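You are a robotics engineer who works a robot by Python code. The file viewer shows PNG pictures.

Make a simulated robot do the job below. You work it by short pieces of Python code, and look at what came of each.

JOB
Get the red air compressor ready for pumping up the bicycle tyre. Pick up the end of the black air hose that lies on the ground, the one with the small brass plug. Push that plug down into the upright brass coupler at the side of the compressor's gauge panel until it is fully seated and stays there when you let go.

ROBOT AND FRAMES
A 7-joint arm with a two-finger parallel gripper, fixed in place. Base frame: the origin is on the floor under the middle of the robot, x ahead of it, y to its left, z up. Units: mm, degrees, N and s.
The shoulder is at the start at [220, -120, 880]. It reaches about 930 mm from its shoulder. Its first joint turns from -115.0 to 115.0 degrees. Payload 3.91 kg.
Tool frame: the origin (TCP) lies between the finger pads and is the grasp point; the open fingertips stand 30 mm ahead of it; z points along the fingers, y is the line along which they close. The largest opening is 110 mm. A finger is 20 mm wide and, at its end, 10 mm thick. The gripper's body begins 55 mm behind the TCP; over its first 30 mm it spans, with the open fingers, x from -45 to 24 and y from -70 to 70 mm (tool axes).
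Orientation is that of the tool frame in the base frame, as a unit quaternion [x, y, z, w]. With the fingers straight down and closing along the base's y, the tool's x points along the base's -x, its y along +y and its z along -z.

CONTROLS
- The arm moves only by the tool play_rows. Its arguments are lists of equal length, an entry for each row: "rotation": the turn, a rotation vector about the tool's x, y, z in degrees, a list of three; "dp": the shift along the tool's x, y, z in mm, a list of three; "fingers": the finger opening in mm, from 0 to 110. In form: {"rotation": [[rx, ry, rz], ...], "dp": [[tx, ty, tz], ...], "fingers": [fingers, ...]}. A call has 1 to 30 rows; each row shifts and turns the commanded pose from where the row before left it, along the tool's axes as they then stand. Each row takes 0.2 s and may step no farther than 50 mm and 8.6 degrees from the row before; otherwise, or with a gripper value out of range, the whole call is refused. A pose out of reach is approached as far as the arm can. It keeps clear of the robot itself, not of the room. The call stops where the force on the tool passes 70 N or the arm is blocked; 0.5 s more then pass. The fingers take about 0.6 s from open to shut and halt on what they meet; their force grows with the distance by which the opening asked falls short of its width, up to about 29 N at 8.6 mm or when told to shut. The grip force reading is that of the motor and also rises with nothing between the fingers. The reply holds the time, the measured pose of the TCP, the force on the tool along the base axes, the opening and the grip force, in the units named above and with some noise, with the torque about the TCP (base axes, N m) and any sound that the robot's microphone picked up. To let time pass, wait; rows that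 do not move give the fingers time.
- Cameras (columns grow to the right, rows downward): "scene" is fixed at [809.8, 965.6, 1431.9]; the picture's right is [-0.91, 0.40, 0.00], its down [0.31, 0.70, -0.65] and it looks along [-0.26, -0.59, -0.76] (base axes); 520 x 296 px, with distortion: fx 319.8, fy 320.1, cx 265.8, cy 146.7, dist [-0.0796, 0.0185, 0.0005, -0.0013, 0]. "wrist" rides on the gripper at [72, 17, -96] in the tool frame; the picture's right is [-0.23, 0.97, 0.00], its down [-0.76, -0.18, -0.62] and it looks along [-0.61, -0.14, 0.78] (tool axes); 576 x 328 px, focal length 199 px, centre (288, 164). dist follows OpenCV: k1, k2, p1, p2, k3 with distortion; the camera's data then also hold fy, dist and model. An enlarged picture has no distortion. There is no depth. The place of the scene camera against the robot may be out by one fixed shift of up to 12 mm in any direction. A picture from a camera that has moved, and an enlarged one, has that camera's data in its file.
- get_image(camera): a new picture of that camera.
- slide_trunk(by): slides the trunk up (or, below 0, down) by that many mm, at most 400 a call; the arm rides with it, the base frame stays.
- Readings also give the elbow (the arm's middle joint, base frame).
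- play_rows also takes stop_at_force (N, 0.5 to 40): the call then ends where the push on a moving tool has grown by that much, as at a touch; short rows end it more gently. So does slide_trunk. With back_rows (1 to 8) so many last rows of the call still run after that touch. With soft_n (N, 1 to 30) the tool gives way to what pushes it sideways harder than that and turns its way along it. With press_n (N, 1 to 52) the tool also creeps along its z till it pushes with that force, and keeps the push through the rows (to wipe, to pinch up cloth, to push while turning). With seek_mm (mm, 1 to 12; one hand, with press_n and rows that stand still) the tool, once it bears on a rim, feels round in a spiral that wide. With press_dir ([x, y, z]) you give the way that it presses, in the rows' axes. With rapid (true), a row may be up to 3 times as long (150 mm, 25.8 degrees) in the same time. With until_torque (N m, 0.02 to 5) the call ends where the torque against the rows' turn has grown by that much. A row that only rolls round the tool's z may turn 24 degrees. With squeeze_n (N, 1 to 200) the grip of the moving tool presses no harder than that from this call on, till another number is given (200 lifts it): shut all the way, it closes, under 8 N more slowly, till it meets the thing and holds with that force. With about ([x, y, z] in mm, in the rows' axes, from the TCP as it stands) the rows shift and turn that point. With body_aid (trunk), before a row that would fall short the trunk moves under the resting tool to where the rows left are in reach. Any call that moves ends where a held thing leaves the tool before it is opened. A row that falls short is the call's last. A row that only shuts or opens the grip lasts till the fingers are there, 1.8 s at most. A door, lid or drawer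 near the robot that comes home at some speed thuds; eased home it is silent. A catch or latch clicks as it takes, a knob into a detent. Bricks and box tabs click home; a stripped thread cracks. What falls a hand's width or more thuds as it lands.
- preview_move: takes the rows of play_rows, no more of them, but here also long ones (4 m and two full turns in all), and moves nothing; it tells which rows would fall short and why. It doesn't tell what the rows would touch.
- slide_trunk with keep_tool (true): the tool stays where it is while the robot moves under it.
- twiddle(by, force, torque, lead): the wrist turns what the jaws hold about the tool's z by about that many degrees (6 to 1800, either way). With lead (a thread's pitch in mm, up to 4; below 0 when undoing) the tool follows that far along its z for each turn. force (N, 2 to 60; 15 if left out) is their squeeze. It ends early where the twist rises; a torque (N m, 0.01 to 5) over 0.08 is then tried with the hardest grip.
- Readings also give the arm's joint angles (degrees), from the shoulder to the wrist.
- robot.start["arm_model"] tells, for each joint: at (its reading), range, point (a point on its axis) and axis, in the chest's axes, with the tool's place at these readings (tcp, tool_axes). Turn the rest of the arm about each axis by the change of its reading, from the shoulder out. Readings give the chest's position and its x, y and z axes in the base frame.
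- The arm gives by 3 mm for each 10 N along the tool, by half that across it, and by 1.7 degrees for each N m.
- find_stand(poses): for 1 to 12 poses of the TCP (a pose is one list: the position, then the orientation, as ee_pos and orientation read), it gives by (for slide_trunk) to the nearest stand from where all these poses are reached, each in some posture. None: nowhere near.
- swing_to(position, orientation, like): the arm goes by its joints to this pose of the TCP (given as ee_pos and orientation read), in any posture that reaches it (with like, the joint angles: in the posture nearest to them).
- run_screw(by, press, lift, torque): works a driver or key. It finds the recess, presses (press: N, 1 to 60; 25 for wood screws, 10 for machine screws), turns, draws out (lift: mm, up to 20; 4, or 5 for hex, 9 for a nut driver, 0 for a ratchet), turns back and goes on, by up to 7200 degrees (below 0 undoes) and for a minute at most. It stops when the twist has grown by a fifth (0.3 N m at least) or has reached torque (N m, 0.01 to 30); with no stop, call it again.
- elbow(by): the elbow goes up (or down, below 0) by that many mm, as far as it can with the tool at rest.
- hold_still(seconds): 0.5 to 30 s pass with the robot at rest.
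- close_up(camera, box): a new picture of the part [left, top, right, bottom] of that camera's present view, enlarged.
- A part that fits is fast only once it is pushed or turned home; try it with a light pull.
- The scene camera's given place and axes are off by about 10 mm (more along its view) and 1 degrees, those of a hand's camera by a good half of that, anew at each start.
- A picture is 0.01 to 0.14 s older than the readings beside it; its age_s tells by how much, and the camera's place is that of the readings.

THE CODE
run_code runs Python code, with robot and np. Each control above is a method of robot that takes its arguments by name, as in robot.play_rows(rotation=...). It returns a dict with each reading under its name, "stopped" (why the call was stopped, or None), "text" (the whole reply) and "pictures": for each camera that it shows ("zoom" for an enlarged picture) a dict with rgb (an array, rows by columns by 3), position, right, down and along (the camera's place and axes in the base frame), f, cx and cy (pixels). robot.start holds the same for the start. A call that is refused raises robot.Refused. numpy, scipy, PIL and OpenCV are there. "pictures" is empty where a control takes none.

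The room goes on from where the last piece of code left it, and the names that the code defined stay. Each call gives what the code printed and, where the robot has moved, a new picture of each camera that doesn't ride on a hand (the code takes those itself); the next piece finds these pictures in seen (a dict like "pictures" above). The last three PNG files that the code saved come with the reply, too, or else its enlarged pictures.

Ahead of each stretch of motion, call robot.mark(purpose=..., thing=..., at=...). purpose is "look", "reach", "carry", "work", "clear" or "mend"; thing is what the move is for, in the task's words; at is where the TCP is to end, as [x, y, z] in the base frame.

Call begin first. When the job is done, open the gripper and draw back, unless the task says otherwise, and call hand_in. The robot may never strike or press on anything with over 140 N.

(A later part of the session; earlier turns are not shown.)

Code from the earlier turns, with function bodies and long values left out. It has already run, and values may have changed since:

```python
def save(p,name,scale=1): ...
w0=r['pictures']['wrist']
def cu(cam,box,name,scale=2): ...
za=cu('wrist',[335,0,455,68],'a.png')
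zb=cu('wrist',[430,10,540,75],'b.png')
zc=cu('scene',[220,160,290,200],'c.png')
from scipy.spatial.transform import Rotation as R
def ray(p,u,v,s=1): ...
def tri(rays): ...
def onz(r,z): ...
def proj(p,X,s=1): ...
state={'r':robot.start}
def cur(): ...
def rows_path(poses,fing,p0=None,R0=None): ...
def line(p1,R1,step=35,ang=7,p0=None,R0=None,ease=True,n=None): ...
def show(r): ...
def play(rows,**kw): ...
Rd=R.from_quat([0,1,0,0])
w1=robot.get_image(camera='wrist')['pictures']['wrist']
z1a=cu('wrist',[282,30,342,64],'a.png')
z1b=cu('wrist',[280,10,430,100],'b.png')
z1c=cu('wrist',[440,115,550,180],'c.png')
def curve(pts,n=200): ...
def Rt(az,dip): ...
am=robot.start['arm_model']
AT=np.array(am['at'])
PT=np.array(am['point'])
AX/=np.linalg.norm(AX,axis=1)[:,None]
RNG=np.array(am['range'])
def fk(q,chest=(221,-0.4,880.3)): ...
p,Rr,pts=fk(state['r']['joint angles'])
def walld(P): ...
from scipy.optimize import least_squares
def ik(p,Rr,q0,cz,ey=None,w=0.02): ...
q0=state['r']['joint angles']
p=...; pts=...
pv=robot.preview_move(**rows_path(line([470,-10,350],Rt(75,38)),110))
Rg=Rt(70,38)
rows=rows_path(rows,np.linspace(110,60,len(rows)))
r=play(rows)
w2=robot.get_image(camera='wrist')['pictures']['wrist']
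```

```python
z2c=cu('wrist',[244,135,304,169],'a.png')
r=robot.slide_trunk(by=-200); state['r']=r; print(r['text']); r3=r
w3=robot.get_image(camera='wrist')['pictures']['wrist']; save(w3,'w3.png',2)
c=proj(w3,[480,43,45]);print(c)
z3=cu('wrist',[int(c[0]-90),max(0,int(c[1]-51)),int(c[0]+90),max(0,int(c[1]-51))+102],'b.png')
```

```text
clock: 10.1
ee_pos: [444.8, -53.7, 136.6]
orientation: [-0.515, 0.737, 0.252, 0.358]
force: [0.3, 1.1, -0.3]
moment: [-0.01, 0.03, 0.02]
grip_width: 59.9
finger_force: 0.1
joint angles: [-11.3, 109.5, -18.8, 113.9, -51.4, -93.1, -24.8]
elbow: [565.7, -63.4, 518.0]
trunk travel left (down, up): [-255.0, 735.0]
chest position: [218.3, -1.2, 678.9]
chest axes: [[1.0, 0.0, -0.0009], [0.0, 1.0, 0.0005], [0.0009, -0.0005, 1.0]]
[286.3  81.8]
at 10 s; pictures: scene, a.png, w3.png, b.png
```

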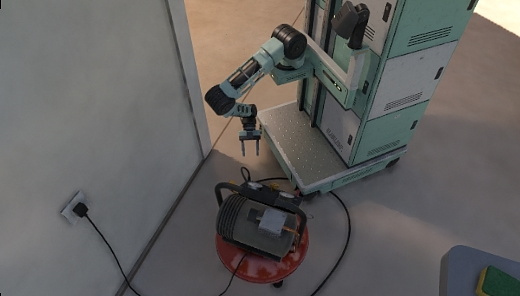

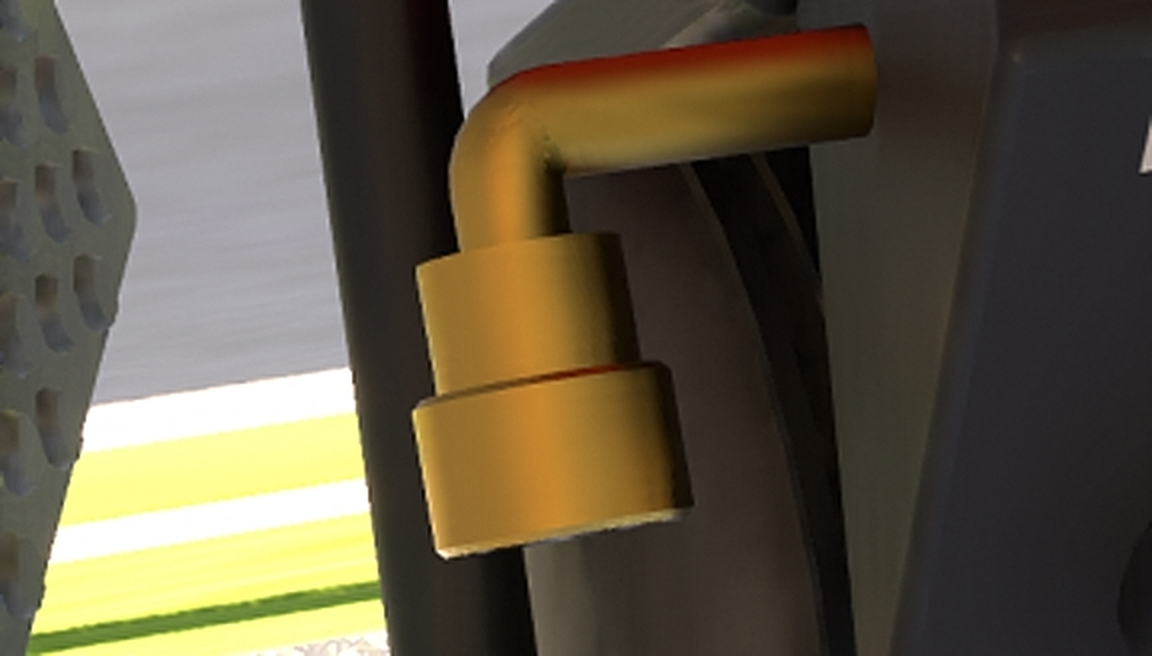

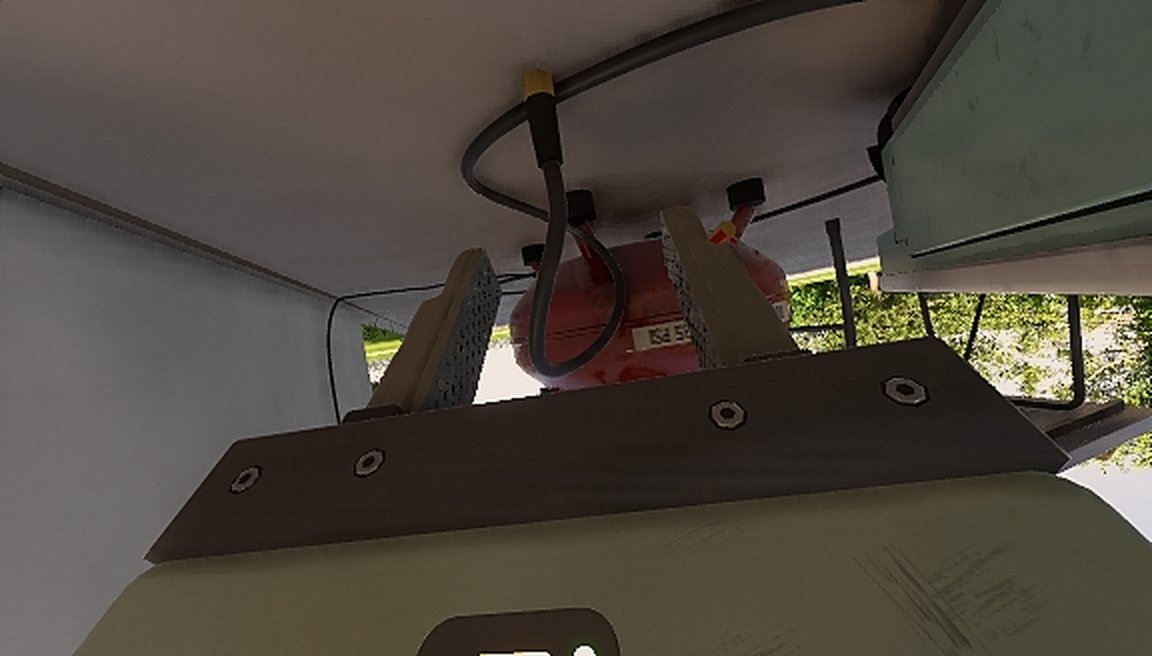

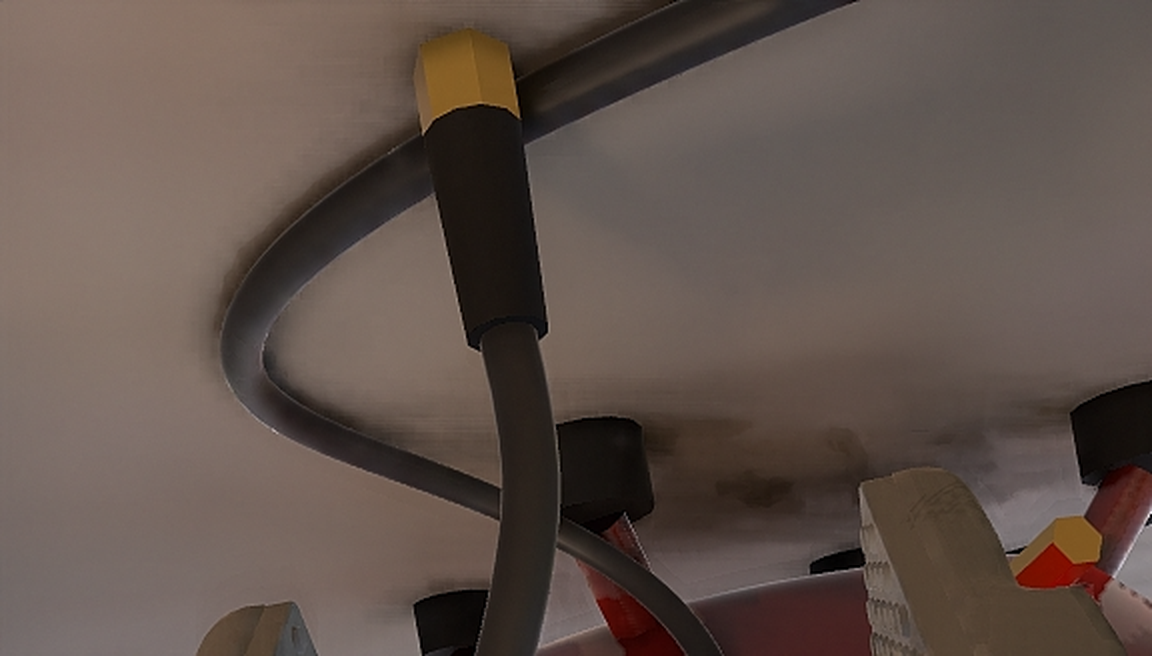

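```python
z3b=cu('wrist',[225,28,325,85],'a.png')
print('sleeve top',tri([ray(z3,508,340,2),ray(z1a,604,398,2)]))
print('hex top',tri([ray(z3,472,125,2),ray(z1a,574,338,2)]))
print('hex corner',tri([ray(z3,471,27,2),ray(z1a,509,291,2)]),tri([ray(z3,480,104,2),ray(z1a,514,308,2)]))
print('coupler',tri([ray(z1c,510,507,2),ray(zb,463,415,2),ray(z2c,566,537,2)]))
print('foot',onz(ray(z3,603,425,2),0))
print({k:v for k,v in w3.items() if k!='rgb'})
```

```text
sleeve top (array([489.3,  43.2,  41.4]), [4.2, 4.2])
hex top (array([488.9,  43.5,   2.1]), [4.1, 4.1])
hex corner (array([483.3,  37.5, -10. ]), [3.4, 3.4]) (array([483.5,  36.9,   3.7]), [3.8, 3.8])
coupler (array([634.8, 240. , 325.7]), [3.3, 1.2, 3.3])
foot [553.7 211.6   0. ]
{'position': array([ 387.1, -161.5,  137.1]), 'right': array([-0.9,  0.5,  0.2]), 'down': array([ 0.2, -0.1,  1. ]), 'along': array([ 0.5,  0.9, -0. ]), 'f': 199.3, 'cx': 288.0, 'cy': 164.0, 'age_s': 0.109}
at 10 s; pictures: a.png
```

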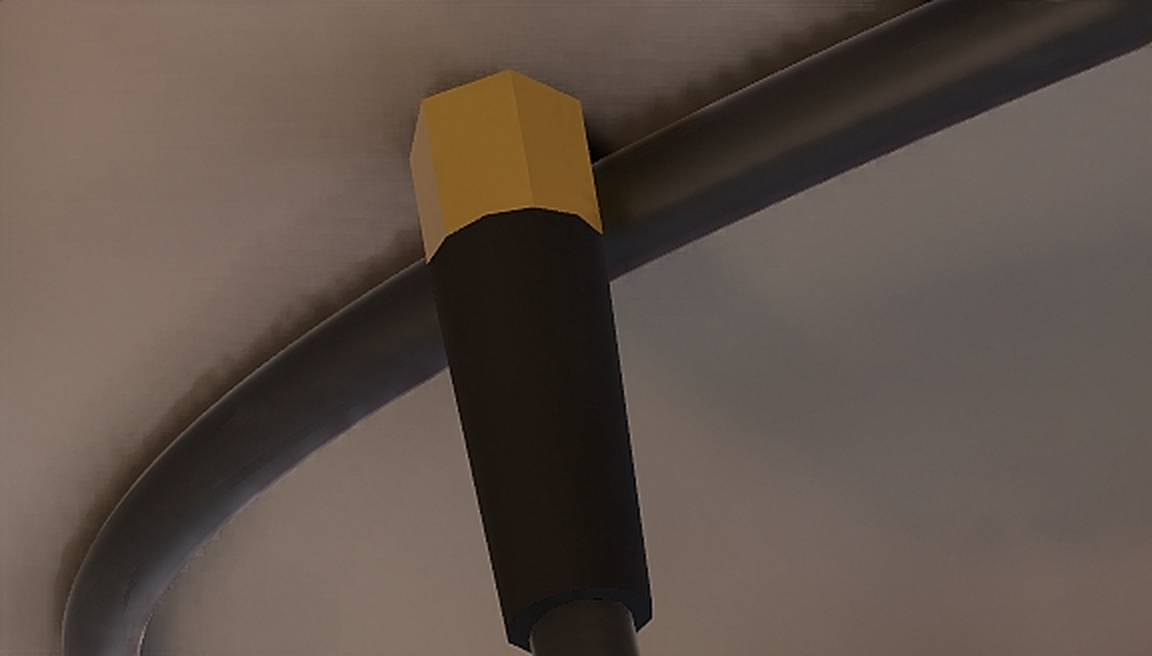

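```python
zfl=cu('wrist',[190,112,280,163],'a.png')
zfr=cu('wrist',[300,95,390,146],'b.png')
p3=np.array(r3['ee_pos']);R3=R.from_quat(r3['orientation'])
for sy in (-1,1):
    for sx in (10,-10):
        X=p3+R3.apply([sx,sy*30,30]); print(sy,sx,proj(zfl if sy<0 else zfr,X,2))
zs=cu('scene',[215,120,285,185],'c.png')
```

```text
-1 10 [698.  291.8]
-1 -10 [815.4 569.9]
1 10 [356.6 286.3]
1 -10 [392.9 598.8]
at 10 s; pictures: a.png, b.png, c.png
```

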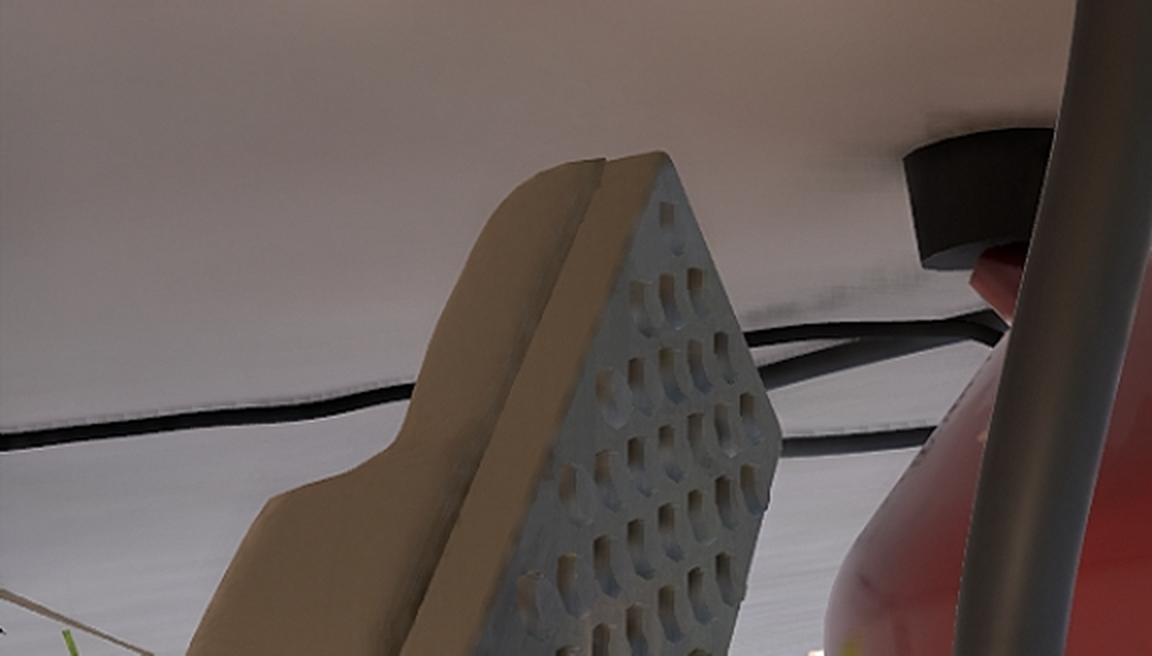

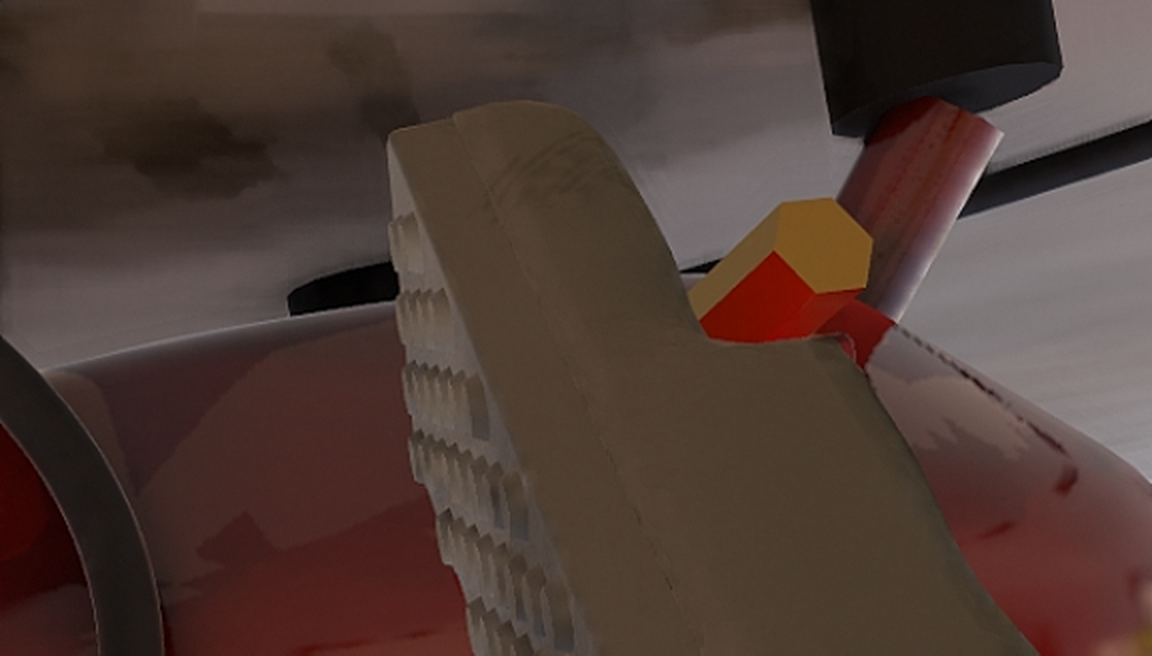

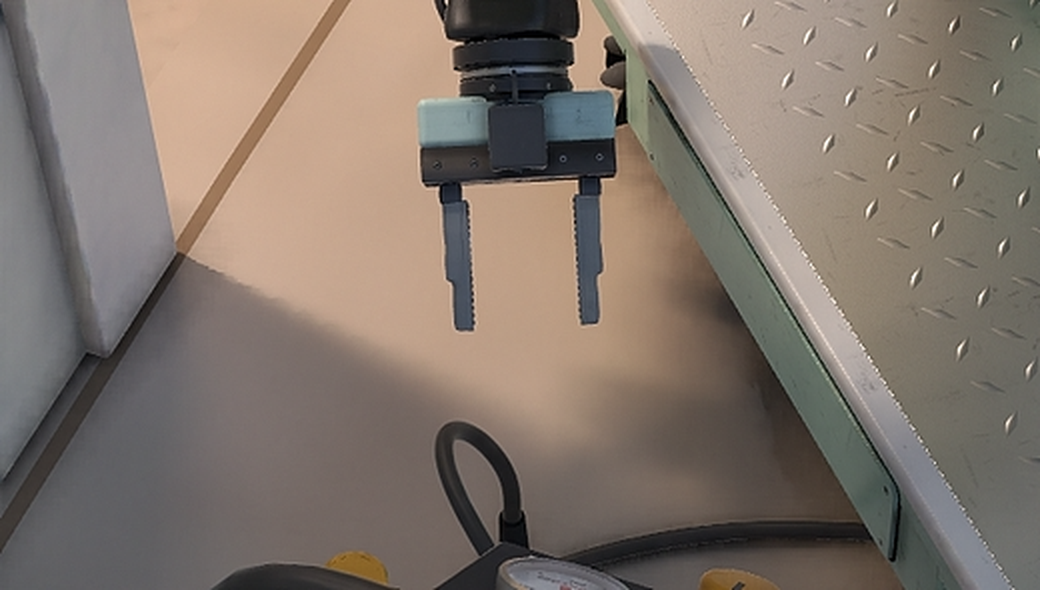

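```python
np.set_printoptions(precision=2,suppress=True)
def camR(p): 
    return R.from_matrix(np.c_[p['right'],p['down'],p['along']])
def corr(p,x=None):
    if x is None: x=HE
    Rc=camR(p); M=(Rc*R.from_rotvec(np.radians(x[3:6]))).as_matrix()
    q=dict(p); q['position']=np.array(p['position'])+Rc.apply(x[:3]); q['right'],q['down'],q['along']=M.T; q['f']=p['f']*(1+x[6]/100); return q
# (picture,u,v,sigma in degrees)
F={'coupler':[(zb,463,415,.08),(z1c,510,507,.12),(z2c,566,537,.08)],
 'hexc':[(z3b,511,69,.08),(z1a,509,291,.08)],
 'sleevetop':[(z3,508,340,.1),(z1a,604,398,.1)],
 'door':[(w0,538,115,.4),(w1,425,230,.4)],
 'panel':[(zb,352,12,.2),(w1,935,210,.4),(z2c,1005,50,.3)],
 'pipe':[(zb,517,187,.2),(z2c,866,81,.15)],
 'led':[(w0,980,10,.3),(w1,1029,208,.3),(w2,615,296,.4)],
 'leg':[(z1b,898,455,.15),(za,765,170,.15)]}
floor={'door':2}
p1=np.array([470.1,-9.2,449.5]);R1=R.from_quat([0,1,0.001,0])
FG=[(zfl,668,148,p3,R3,1,-1,30,.15),(zfl,783,435,p3,R3,-1,-1,30,.2),(zfr,387,130,p3,R3,1,1,30,.15),
    (w0,417,261,np.array(robot.start['ee_pos']),Rd,1,-1,55,.4),(w0,440,303,np.array(robot.start['ee_pos']),Rd,-1,-1,55,.4),(w0,741,193,np.array(robot.start['ee_pos']),Rd,1,1,55,.4)]
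def ang(p,u,v,X):
    o,d=ray(p,u,v,2); e=X-o; return np.degrees(np.cross(d,e/np.linalg.norm(e)))
def ba():
    names=list(F)
    x0=np.concatenate([np.zeros(7),[10,1,30]]+[tri([ray(p,u,v,2) for p,u,v,s in F[n]])[0] for n in names])
    def f(x):
        e=[x[:3]/4,x[3:6]/.6,[x[6]/.5,(x[7]-10)/.5,(x[8]-1)/.7,(x[9]-30)/.7]]
        for i,n in enumerate(names):
            X=x[10+3*i:13+3*i]
            for p,u,v,s in F[n]: e.append(ang(corr(p,x),u,v,X)/s)
            if n in floor: e.append([X[2]/floor[n]])
        for p,u,v,pp,RR,sx,sy,h,s in FG: e.append(ang(corr(p,x),u,v,pp+RR.apply([sx*x[7],sy*(h+x[8]),x[9]]))/s)
        return np.concatenate(e)
    s=least_squares(f,x0); sd=np.sqrt(np.diag(np.linalg.inv(s.jac.T@s.jac)))
    print('cost',s.cost,s.x[:10],sd[:10])
    P={n:s.x[10+3*i:13+3*i] for i,n in enumerate(names)}
    for i,n in enumerate(names): print(n,P[n],sd[10+3*i:13+3*i],tri([ray(corr(p,s.x),u,v,2) for p,u,v,_ in F[n]])[1])
    return s.x[:7],P
HE,P=ba()
print('hex top',tri([ray(corr(z3b),516,250,2),ray(corr(z1a),574,338,2)]))
```

```text
cost 18.026282340905762 [-2.56  7.06 -0.11 -0.37  1.19 -0.37  0.06  9.99  1.48 29.86] [0.77 0.68 1.93 0.17 0.3  0.22 0.44 0.28 0.44 0.69]
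coupler [634.3  242.93 337.19] [1.94 2.36 1.43] [1.5, 1.4, 0.7]
hexc [489.95  42.03  -4.41] [0.74 1.72 1.49] [0.4, 0.4]
sleevetop [495.47  47.12  48.57] [0.71 1.62 0.95] [1.0, 1.0]
door [ 605.56 -259.54    0.05] [4.36 4.48 1.99] [1.2, 1.2]
panel [557.3  222.45 293.73] [2.27 3.65 2.52] [1.3, 1.4, 1.2]
pipe [601.05 278.81 286.66] [2.49 4.53 1.83] [1.9, 1.9]
led [552.82 257.5  317.87] [2.76 4.45 3.27] [2.1, 2.1, 3.3]
leg [588.3  248.6   33.31] [ 4.89  7.22 14.39] [1.7, 1.7]
hex top (array([494.9,  48.1,   8.7]), [1.0, 1.0])
at 10 s; pictures: none, as the robot has not moved
```

```python
zt=Rg.apply([0,0,1])
G=np.array([495,47.5,33])-14*zt
print(G,G-35*zt)
ps=line(G-35*zt,Rg,step=22); rows=rows_path(ps,np.linspace(56,44,len(ps)))
print(robot.preview_move(**rows_path(ps+[(G,Rg)],44))['text'])
robot.mark(purpose='reach',thing='plug end of the black air hose',at=G.round().tolist())
r4=play(rows)
w4=robot.get_image(camera='wrist')['pictures']['wrist']; save(w4,'w4.png',2)
c=proj(corr(w4),[495,47.5,28]);print(c)
z4=cu('wrist',[int(c[0]-90),int(c[1]-51),int(c[0]+90),int(c[1]-51)+102],'b.png')
for n in ('hexc','sleevetop'): print(n,proj(corr(z4),P[n],2))
```

```text
[491.23  37.13  41.62] [481.79  11.22  63.17]
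every row is in reach
clock: 12.3
ee_pos: [481.9, 11.4, 62.2]
orientation: [-0.516, 0.736, 0.253, 0.358]
force: [0.1, 0.3, 0.3]
moment: [0.02, 0.02, -0.01]
grip_width: 43.0
finger_force: 0.1
joint angles: [-13.4, 113.4, -10.3, 97.6, -47.0, -79.5, -19.4]
elbow: [546.8, -50.2, 492.1]
joints allow a turn about the tool's z of: [140.0, 0.0]
trunk travel left (down, up): [-255.0, 735.0]
chest position: [218.3, -1.2, 678.8]
chest axes: [[1.0, 0.0, -0.0009], [0.0, 1.0, 0.0004], [0.0009, -0.0004, 1.0]]
[286.59 110.67]
hexc [548.48  45.66]
sleevetop [603.92 495.04]
at 12 s; pictures: scene, w4.png, b.png
```

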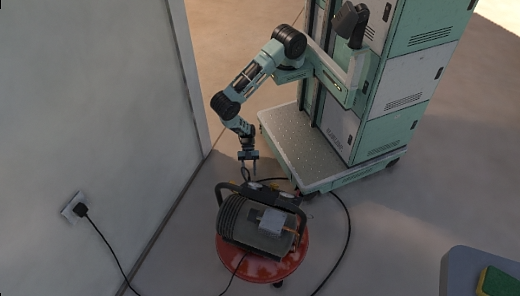

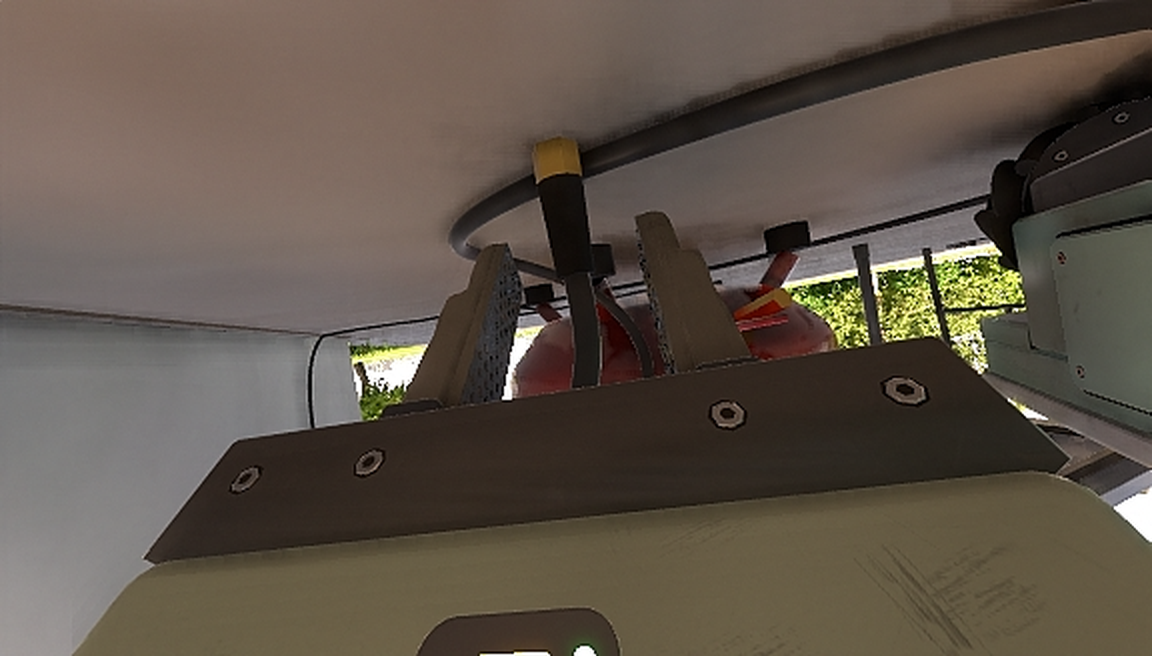

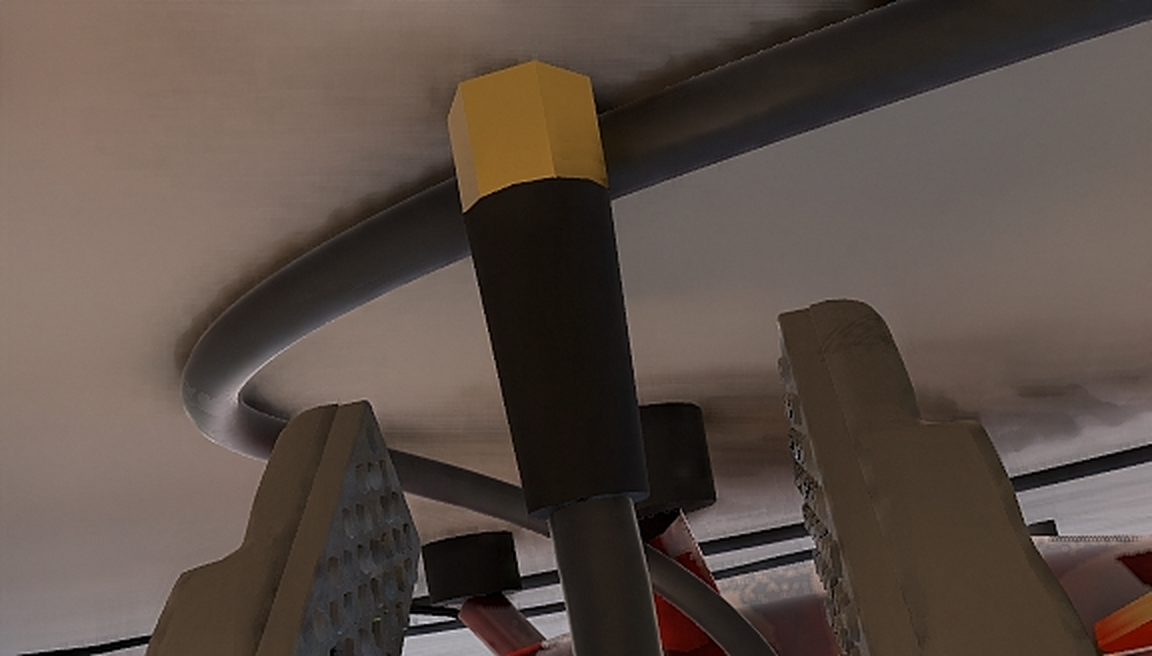

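```python
F['hexc'].append((z4,535,60,.08)); F['sleevetop'].append((z4,588,506,.1))
F['hextop']=[(z3b,516,250,.12),(z1a,574,338,.12),(z4,536,199,.15)]
F['hexc2']=[(z3b,581,100,.08),(z4,591,78,.08),(z1a,575,247,.1)]
floor={'door':2,'hexc':1.5,'hexc2':1.5}
def vkey(p): return tuple((np.array(p['position'])/1).round(0))
def ba(verbose=True):
    names=list(F); views=[]
    def vid(p):
        for i,v in enumerate(views):
            if np.linalg.norm(v-np.array(p['position']))<2: return i
        views.append(np.array(p['position'])); return len(views)-1
    for n in names:
        for o in F[n]: vid(o[0])
    nv=len(views); k=10+3*len(names)
    x0=np.concatenate([np.zeros(7),[10,1,30]]+[tri([ray(p,u,v,2) for p,u,v,s in F[n]])[0] for n in names]+[np.zeros(6*nv)])
    def f(x):
        e=[x[:3]/4,x[3:6]/.6,[x[6]/.7,(x[7]-10)/.5,(x[8]-1)/.7,(x[9]-30)/.7]]
        V=x[k:].reshape(nv,6); e+= [V[:,:3].ravel()/.6,V[:,3:].ravel()/.1]
        for i,n in enumerate(names):
            X=x[10+3*i:13+3*i]
            for p,u,v,s in F[n]: e.append(ang(corr(p,x[:7]+np.r_[V[vid(p)],0]),u,v,X)/s)
            if n in floor: e.append([X[2]/floor[n]])
        for p,u,v,pp,RR,sx,sy,h,s in FG: e.append(ang(corr(p,x),u,v,pp+RR.apply([sx*x[7],sy*(h+x[8]),x[9]]))/s)
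        return np.concatenate(e)
    s=least_squares(f,x0); sd=np.sqrt(np.diag(np.linalg.inv(s.jac.T@s.jac)))
    print('cost',s.cost,s.x[:10],sd[:10]); print(s.x[k:].reshape(nv,6))
    P={n:s.x[10+3*i:13+3*i] for i,n in enumerate(names)}
    for i,n in enumerate(names): print(n,P[n],sd[10+3*i:13+3*i],tri([ray(corr(p,s.x),u,v,2) for p,u,v,_ in F[n]])[1])
    return s.x[:7],P
HE,P=ba()
p4,R4=cur()
for n,(u,v) in (('sleevetop',(588,506)),('hextop',(536,199))):
    o,d=ray(corr(z4),u,v,2); X=o+d*((P[n]-o)@d); print(n,X,R4.inv().apply(X-p4))
```

```text
cost 15.567137227762437 [-0.91  7.06  1.6  -0.22  0.54 -0.4   0.18  9.86  1.17 29.96] [0.78 0.73 1.84 0.21 0.31 0.23 0.61 0.28 0.41 0.68]
[[ 0.09 -0.26 -0.29  0.09  0.07 -0.06]
 [-0.19  0.57  0.28 -0.11 -0.05  0.05]
 [-0.12 -0.14  0.03  0.03 -0.02 -0.  ]
 [-0.16  0.15  0.24 -0.04 -0.02 -0.01]
 [ 0.52 -0.13 -0.22  0.02  0.04  0.01]]
coupler [634.34 236.82 335.21] [2.16 2.23 1.72] [2.6, 2.5, 1.0]
hexc [489.14  37.17  -0.57] [0.95 1.76 0.94] [0.3, 1.1, 1.1]
sleevetop [495.39  43.32  49.85] [0.88 1.62 0.68] [0.4, 1.8, 1.4]
door [ 603.13 -265.      0.08] [4.42 4.66 1.99] [0.6, 0.6]
panel [557.6  216.43 292.89] [2.39 3.45 2.69] [1.6, 0.9, 1.0]
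pipe [601.25 271.02 285.34] [2.7  4.28 2.15] [2.2, 2.2]
led [553.95 251.7  316.59] [2.87 4.3  3.39] [2.5, 1.0, 2.8]
leg [584.06 234.23  48.01] [ 5.    7.38 14.8 ] [0.5, 0.5]
hextop [494.89  43.02  12.13] [1.05 1.94 0.99] [0.5, 1.9, 1.5]
hexc2 [486.29  45.67  -0.31] [0.91 1.83 0.92] [0.4, 1.2, 1.2]
sleevetop [496.04  42.99  49.8 ] [-11.49  -2.61  34.83]
hextop [495.6   42.75  12.33] [18.28 -2.39 57.6 ]
at 12 s; pictures: none, as the robot has not moved
```

```python
G=np.array([495.8,43.3,32.5])-13*zt
robot.mark(purpose='reach',thing='plug end of the black air hose',at=G.round().tolist())
ps=line(G,Rg,n=4)
rows=rows_path(ps+[(G,Rg)]*2,[43,40,34,28,0,0])
r5=play(rows)
w5=robot.get_image(camera='wrist')['pictures']['wrist']; save(w5,'w5.png',2)
z5=cu('wrist',[196,80,376,182],'b.png')
```

```text
clock: 15.1
ee_pos: [491.2, 32.6, 40.6]
orientation: [-0.518, 0.735, 0.251, 0.359]
force: [0.2, 0.2, 0.9]
mean force: [-0.32, 0.12, 1.74]
moment: [0.01, 0.01, 0.02]
grip_width: 15.6
finger_force: 28.7
joint angles: [-2.6, 114.5, -1.3, 91.8, -53.5, -66.5, -26.2]
elbow: [550.2, -107.0, 490.7]
joints allow a turn about the tool's z of: [30.0, -10.0]
trunk travel left (down, up): [-255.0, 735.0]
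chest position: [220.5, -0.3, 679.5]
chest axes: [[1.0, 0.0, -0.0009], [0.0, 1.0, 0.0005], [0.0009, -0.0005, 1.0]]
at 15 s; pictures: scene, w5.png, b.png
```

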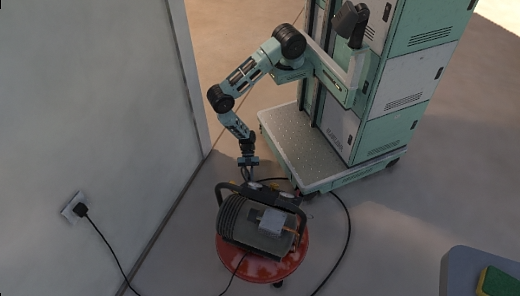

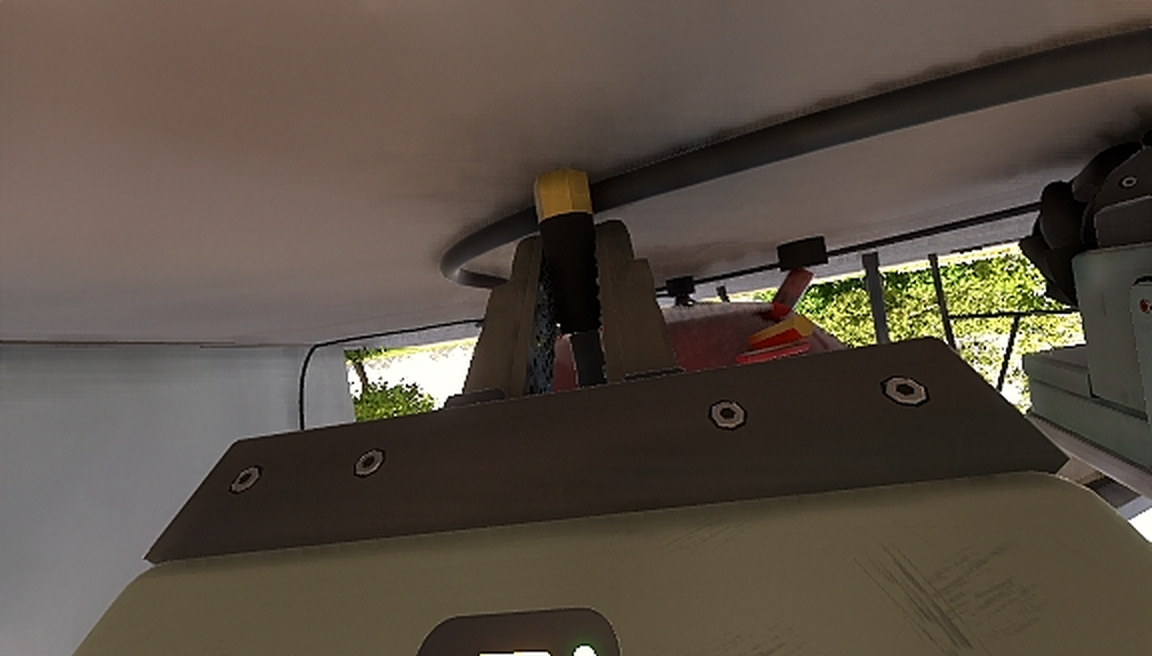

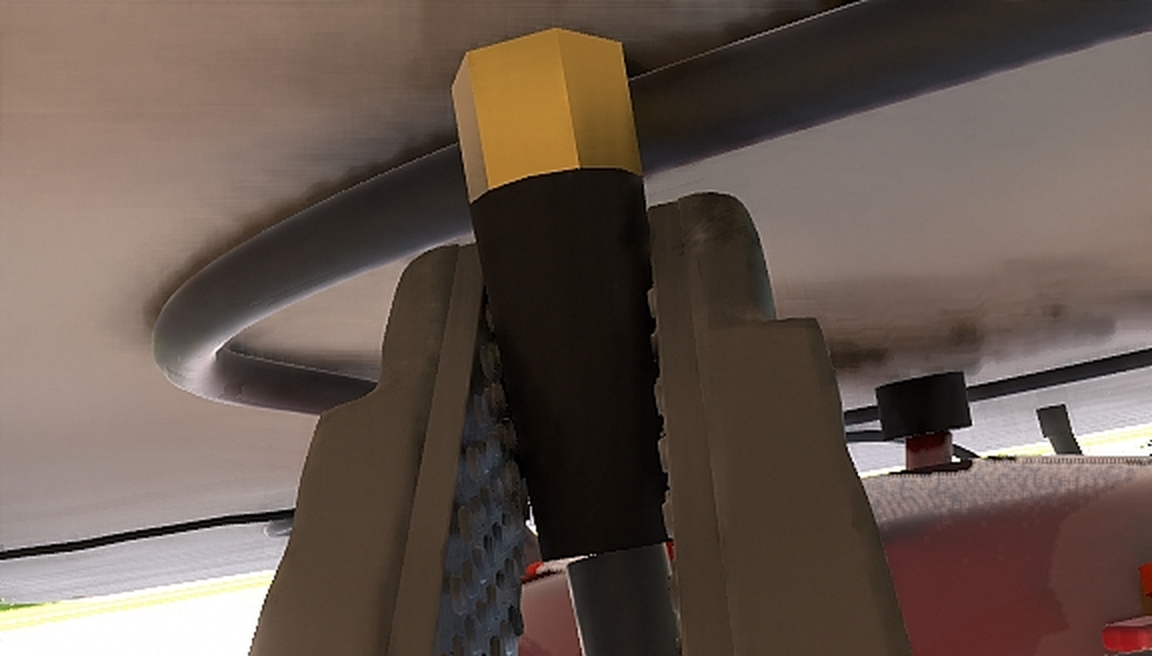

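```python
robot.mark(purpose='carry',thing='hose end with the brass plug',at=[492,33,275])
p,_=cur()
r=play(rows_path(line(p+[0,0,35],Rg,n=4,ease=False),0),stop_at_force=18)
if not r['stopped']:
    r=robot.slide_trunk(by=200); state['r']=r; print(r['text'])
r6=r
w6=robot.get_image(camera='wrist')['pictures']['wrist']; save(w6,'w6.png',2)
z6=cu('wrist',[166,40,406,176],'b.png')
zs6=cu('scene',[195,110,325,215],'c.png')
```

```text
clock: 17.0
ee_pos: [491.5, 32.8, 75.9]
orientation: [-0.514, 0.738, 0.248, 0.361]
force: [0.5, -0.8, -0.3]
moment: [0.0, 0.02, 0.02]
grip_width: 15.6
finger_force: 28.9
joint angles: [-2.5, 109.7, -1.1, 99.6, -52.1, -68.1, -28.9]
elbow: [568.6, -105.7, 516.0]
joints allow a turn about the tool's z of: [100.0, -80.0]
trunk travel left (down, up): [-255.0, 735.0]
chest position: [220.6, -0.3, 679.4]
chest axes: [[1.0, 0.0, -0.001], [0.0, 1.0, 0.0004], [0.001, -0.0004, 1.0]]
clock: 20.0
ee_pos: [491.1, 32.5, 275.8]
orientation: [-0.513, 0.738, 0.248, 0.361]
force: [-0.3, 0.3, -0.4]
moment: [-0.03, 0.03, -0.04]
grip_width: 15.6
finger_force: 28.8
joint angles: [-2.5, 109.6, -1.1, 99.8, -52.1, -68.1, -28.9]
elbow: [566.0, -105.2, 718.0]
trunk travel left (down, up): [-455.0, 535.0]
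chest position: [222.0, -0.7, 880.2]
chest axes: [[1.0, 0.0, -0.001], [0.0, 1.0, 0.0004], [0.001, -0.0004, 1.0]]
at 20 s; pictures: scene, w6.png, b.png, c.png
```

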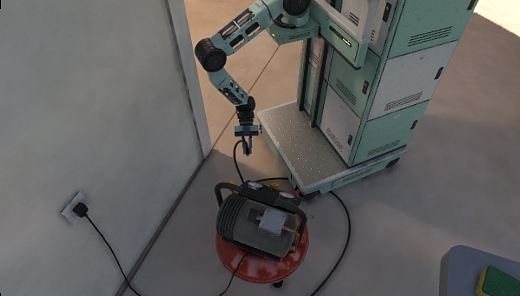

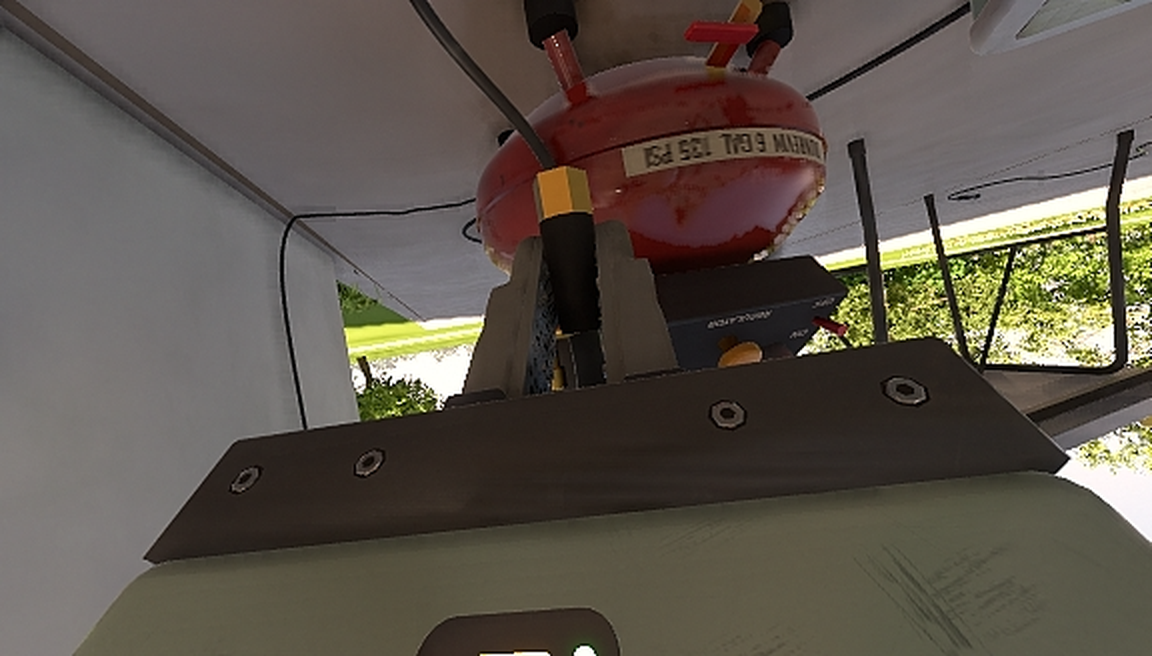

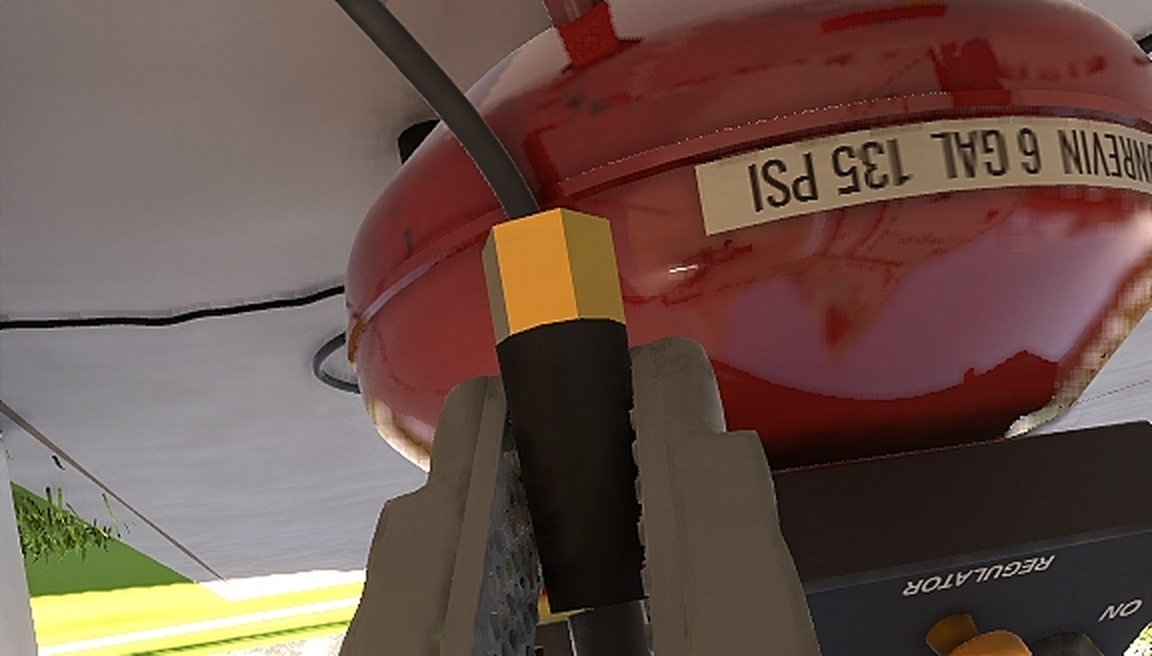

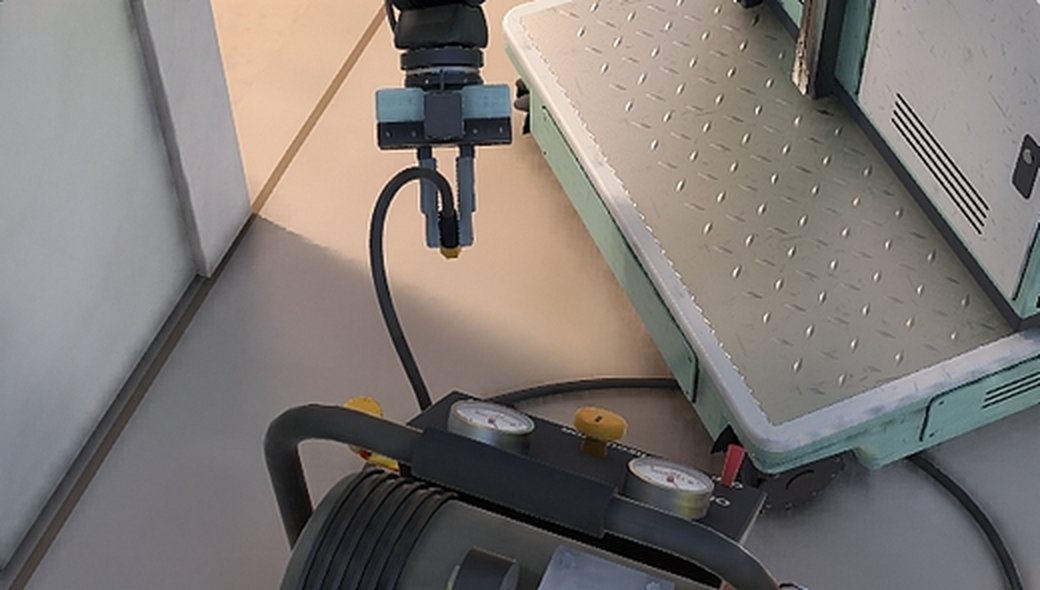

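```python
p6,R6=cur()
# calibrate scene camera on known points
p5=np.array(r5['ee_pos'])
SP=[(zc,181,333,P['coupler']),(zc,420,291,P['panel']),(zc,433,250,P['sleevetop']),(zs,178,252,P['door']),
    (zs,474,328,p3+R3.apply([0,-30,30])),(zs,580,323,p3+R3.apply([0,30,30]))]
def fs(x):
    e=[x[:3]/10,x[3:6]/1]
    for p,u,v,X in SP: e.append(ang(corr(p,np.r_[x,0]),u,v,X)/.1)
    return np.concatenate(e)
s=least_squares(fs,np.zeros(6)); SC=np.r_[s.x,0]; print(SC,s.cost)
for p,u,v,X in SP: print((u,v),proj(corr(p,SC),X,2))
cs=curve([(448,215),(442,185),(420,173),(395,185),(380,215),(377,260),(388,310),(408,360),(425,405)])
for u,v in [(415,0),(450,45),(490,90),(525,130),(545,160)]:
    r1=ray(corr(w6),u,v,2)
    print(min((tri([r1,ray(corr(zs6,SC),a,bb,2)]) for a,bb in cs[60:]),key=lambda t:t[1][0]))
print('handle', tri([ray(corr(zb),375,550,2),ray(corr(w2),524,250,2)]))
print('gauge', tri([ray(corr(zc,SC),520,368,2),ray(corr(w2),633,337,2)]))
def intool(p,u,v,pp,RR,y=0):
    o,d=ray(corr(p),u,v,2); o=RR.inv().apply(o-pp); d=RR.inv().apply(d); return o,d
for u,v in [(548,238),(597,603)]:
    o,d=intool(z6,u,v,p6,R6); print(o,d,o+d*(0-o[1])/d[1])
R5=R.from_quat(r5['orientation'])
print(R5.inv().apply(np.array([495.5,43.2,0])-p5),R5.inv().apply(np.array([495.5,43.2,50])-p5))
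```

```text
[ 1.38  0.54  3.35  0.23  0.04 -0.51  0.  ] 1.7301504146586852
(181, 333) [184.1  341.29]
(420, 291) [419.76 282.67]
(433, 250) [429.04 246.87]
(178, 252) [180.67 252.92]
(474, 328) [474.29 328.3 ]
(580, 323) [577.83 323.68]
(array([549.6,  50.7, 142.3]), [0.2, 0.2])
(array([551.5,  70.5, 148.9]), [0.0, 0.0])
(array([553.7,  98.7, 155.9]), [0.1, 0.1])
(array([557.2, 132.9, 163.2]), [0.0, 0.0])
(array([558.3, 148.2, 177.2]), [2.5, 2.5])
handle (array([702.5, 312.1, 223. ]), [5.1, 5.1])
gauge (array([557.9, 302.3, 367.1]), [1.5, 1.5])
[ 66.22  14.58 -98.03] [-0.3  -0.1   0.95] [22.04  0.   42.01]
[ 66.22  14.58 -98.03] [-0.62 -0.12  0.77] [-8.35  0.   -4.86]
[24.93 -0.35 34.03] [-14.45  -0.5    3.21]
at 20 s; pictures: none, as the robot has not moved
```

```python
def bez(pts,n,Rr):
    from math import comb
    pts=np.array(pts,float);m=len(pts)-1;out=[]
    for i in range(1,n+1):
        t=i/n;t=0.4*t+0.6*(3*t*t-2*t**3)
        out.append((sum(comb(m,k)*t**k*(1-t)**(m-k)*pts[k] for k in range(m+1)),Rr))
    return out
ps=bez([p6,[525,50,365],[625,75,395],[645,150,395]],13,Rg)
q=state['r']['joint angles']
for p,_ in ps[::2]:
    q[2]=0; q,pts,e=ik(p,Rg,q,880); print(p,q,pts[3],round(walld(pts[3])))
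rows=rows_path(ps,0); t=robot.preview_move(**rows)['text']; print(t)
if t.startswith('every row'):
    robot.mark(purpose='carry',thing='hose end with the brass plug',at=[645,150,395])
    r7=play(rows)
    w7=robot.get_image(camera='wrist')['pictures']['wrist']; save(w7,'w7.png',2)
    c=proj(corr(w7),P['coupler']);print(c)
    z7=cu('wrist',[int(c[0]-100),int(c[1]-55),int(c[0]+60),int(c[1]+36)],'b.png')
    print(proj(corr(z7),P['coupler'],2))
    zs7=cu('scene',[185,120,295,215],'c.png')
```

```text
[495.58  34.69 286.44] [ -2.43 107.98  -0.96 101.17 -52.79 -67.72 -28.62] [ 571.37 -105.67  726.82] 127
[513.94  42.5  317.02] [ -2.83 102.68  -0.15 105.38 -52.51 -66.57 -28.08] [ 583.9  -102.05  759.89] 121
[545.07  55.61 349.24] [ -3.75  96.53   0.96 107.77 -52.53 -63.77 -25.23] [594.32 -94.77 799.61] 119
[582.7   75.24 374.11] [ -5.34  91.44   2.27 107.   -52.8  -59.75 -20.42] [599.08 -82.99 833.23] 124
[615.97 101.12 388.48] [ -7.72  88.51   3.52 103.98 -52.75 -55.8  -15.31] [599.   -66.16 852.77] 136
[636.77 129.   394.08] [-10.71  87.46   4.32 100.66 -51.82 -53.07 -11.44] [596.02 -45.87 859.79] 152
[645. 150. 395.] [-13.54  87.3    4.33  98.49 -50.43 -52.    -9.1 ] [591.97 -27.43 860.83] 168
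every row is in reach
clock: 23.2
ee_pos: [645.9, 150.6, 394.5]
orientation: [-0.516, 0.737, 0.252, 0.358]
force: [-0.1, 0.0, -1.8]
moment: [-0.03, 0.02, -0.04]
grip_width: 15.6
finger_force: 28.8
joint angles: [-10.8, 87.4, 7.3, 98.6, -51.2, -49.4, -11.6]
elbow: [596.6, -42.9, 860.5]
joints allow a turn about the tool's z of: [220.0, -220.0]
trunk travel left (down, up): [-455.0, 535.0]
chest position: [222.1, -0.5, 880.2]
chest axes: [[1.0, -0.0001, -0.0011], [0.0001, 1.0, 0.0003], [0.0011, -0.0003, 1.0]]
[327.96  84.49]
[726.93 399.81]
at 23 s; pictures: scene, w7.png, b.png, c.png
```

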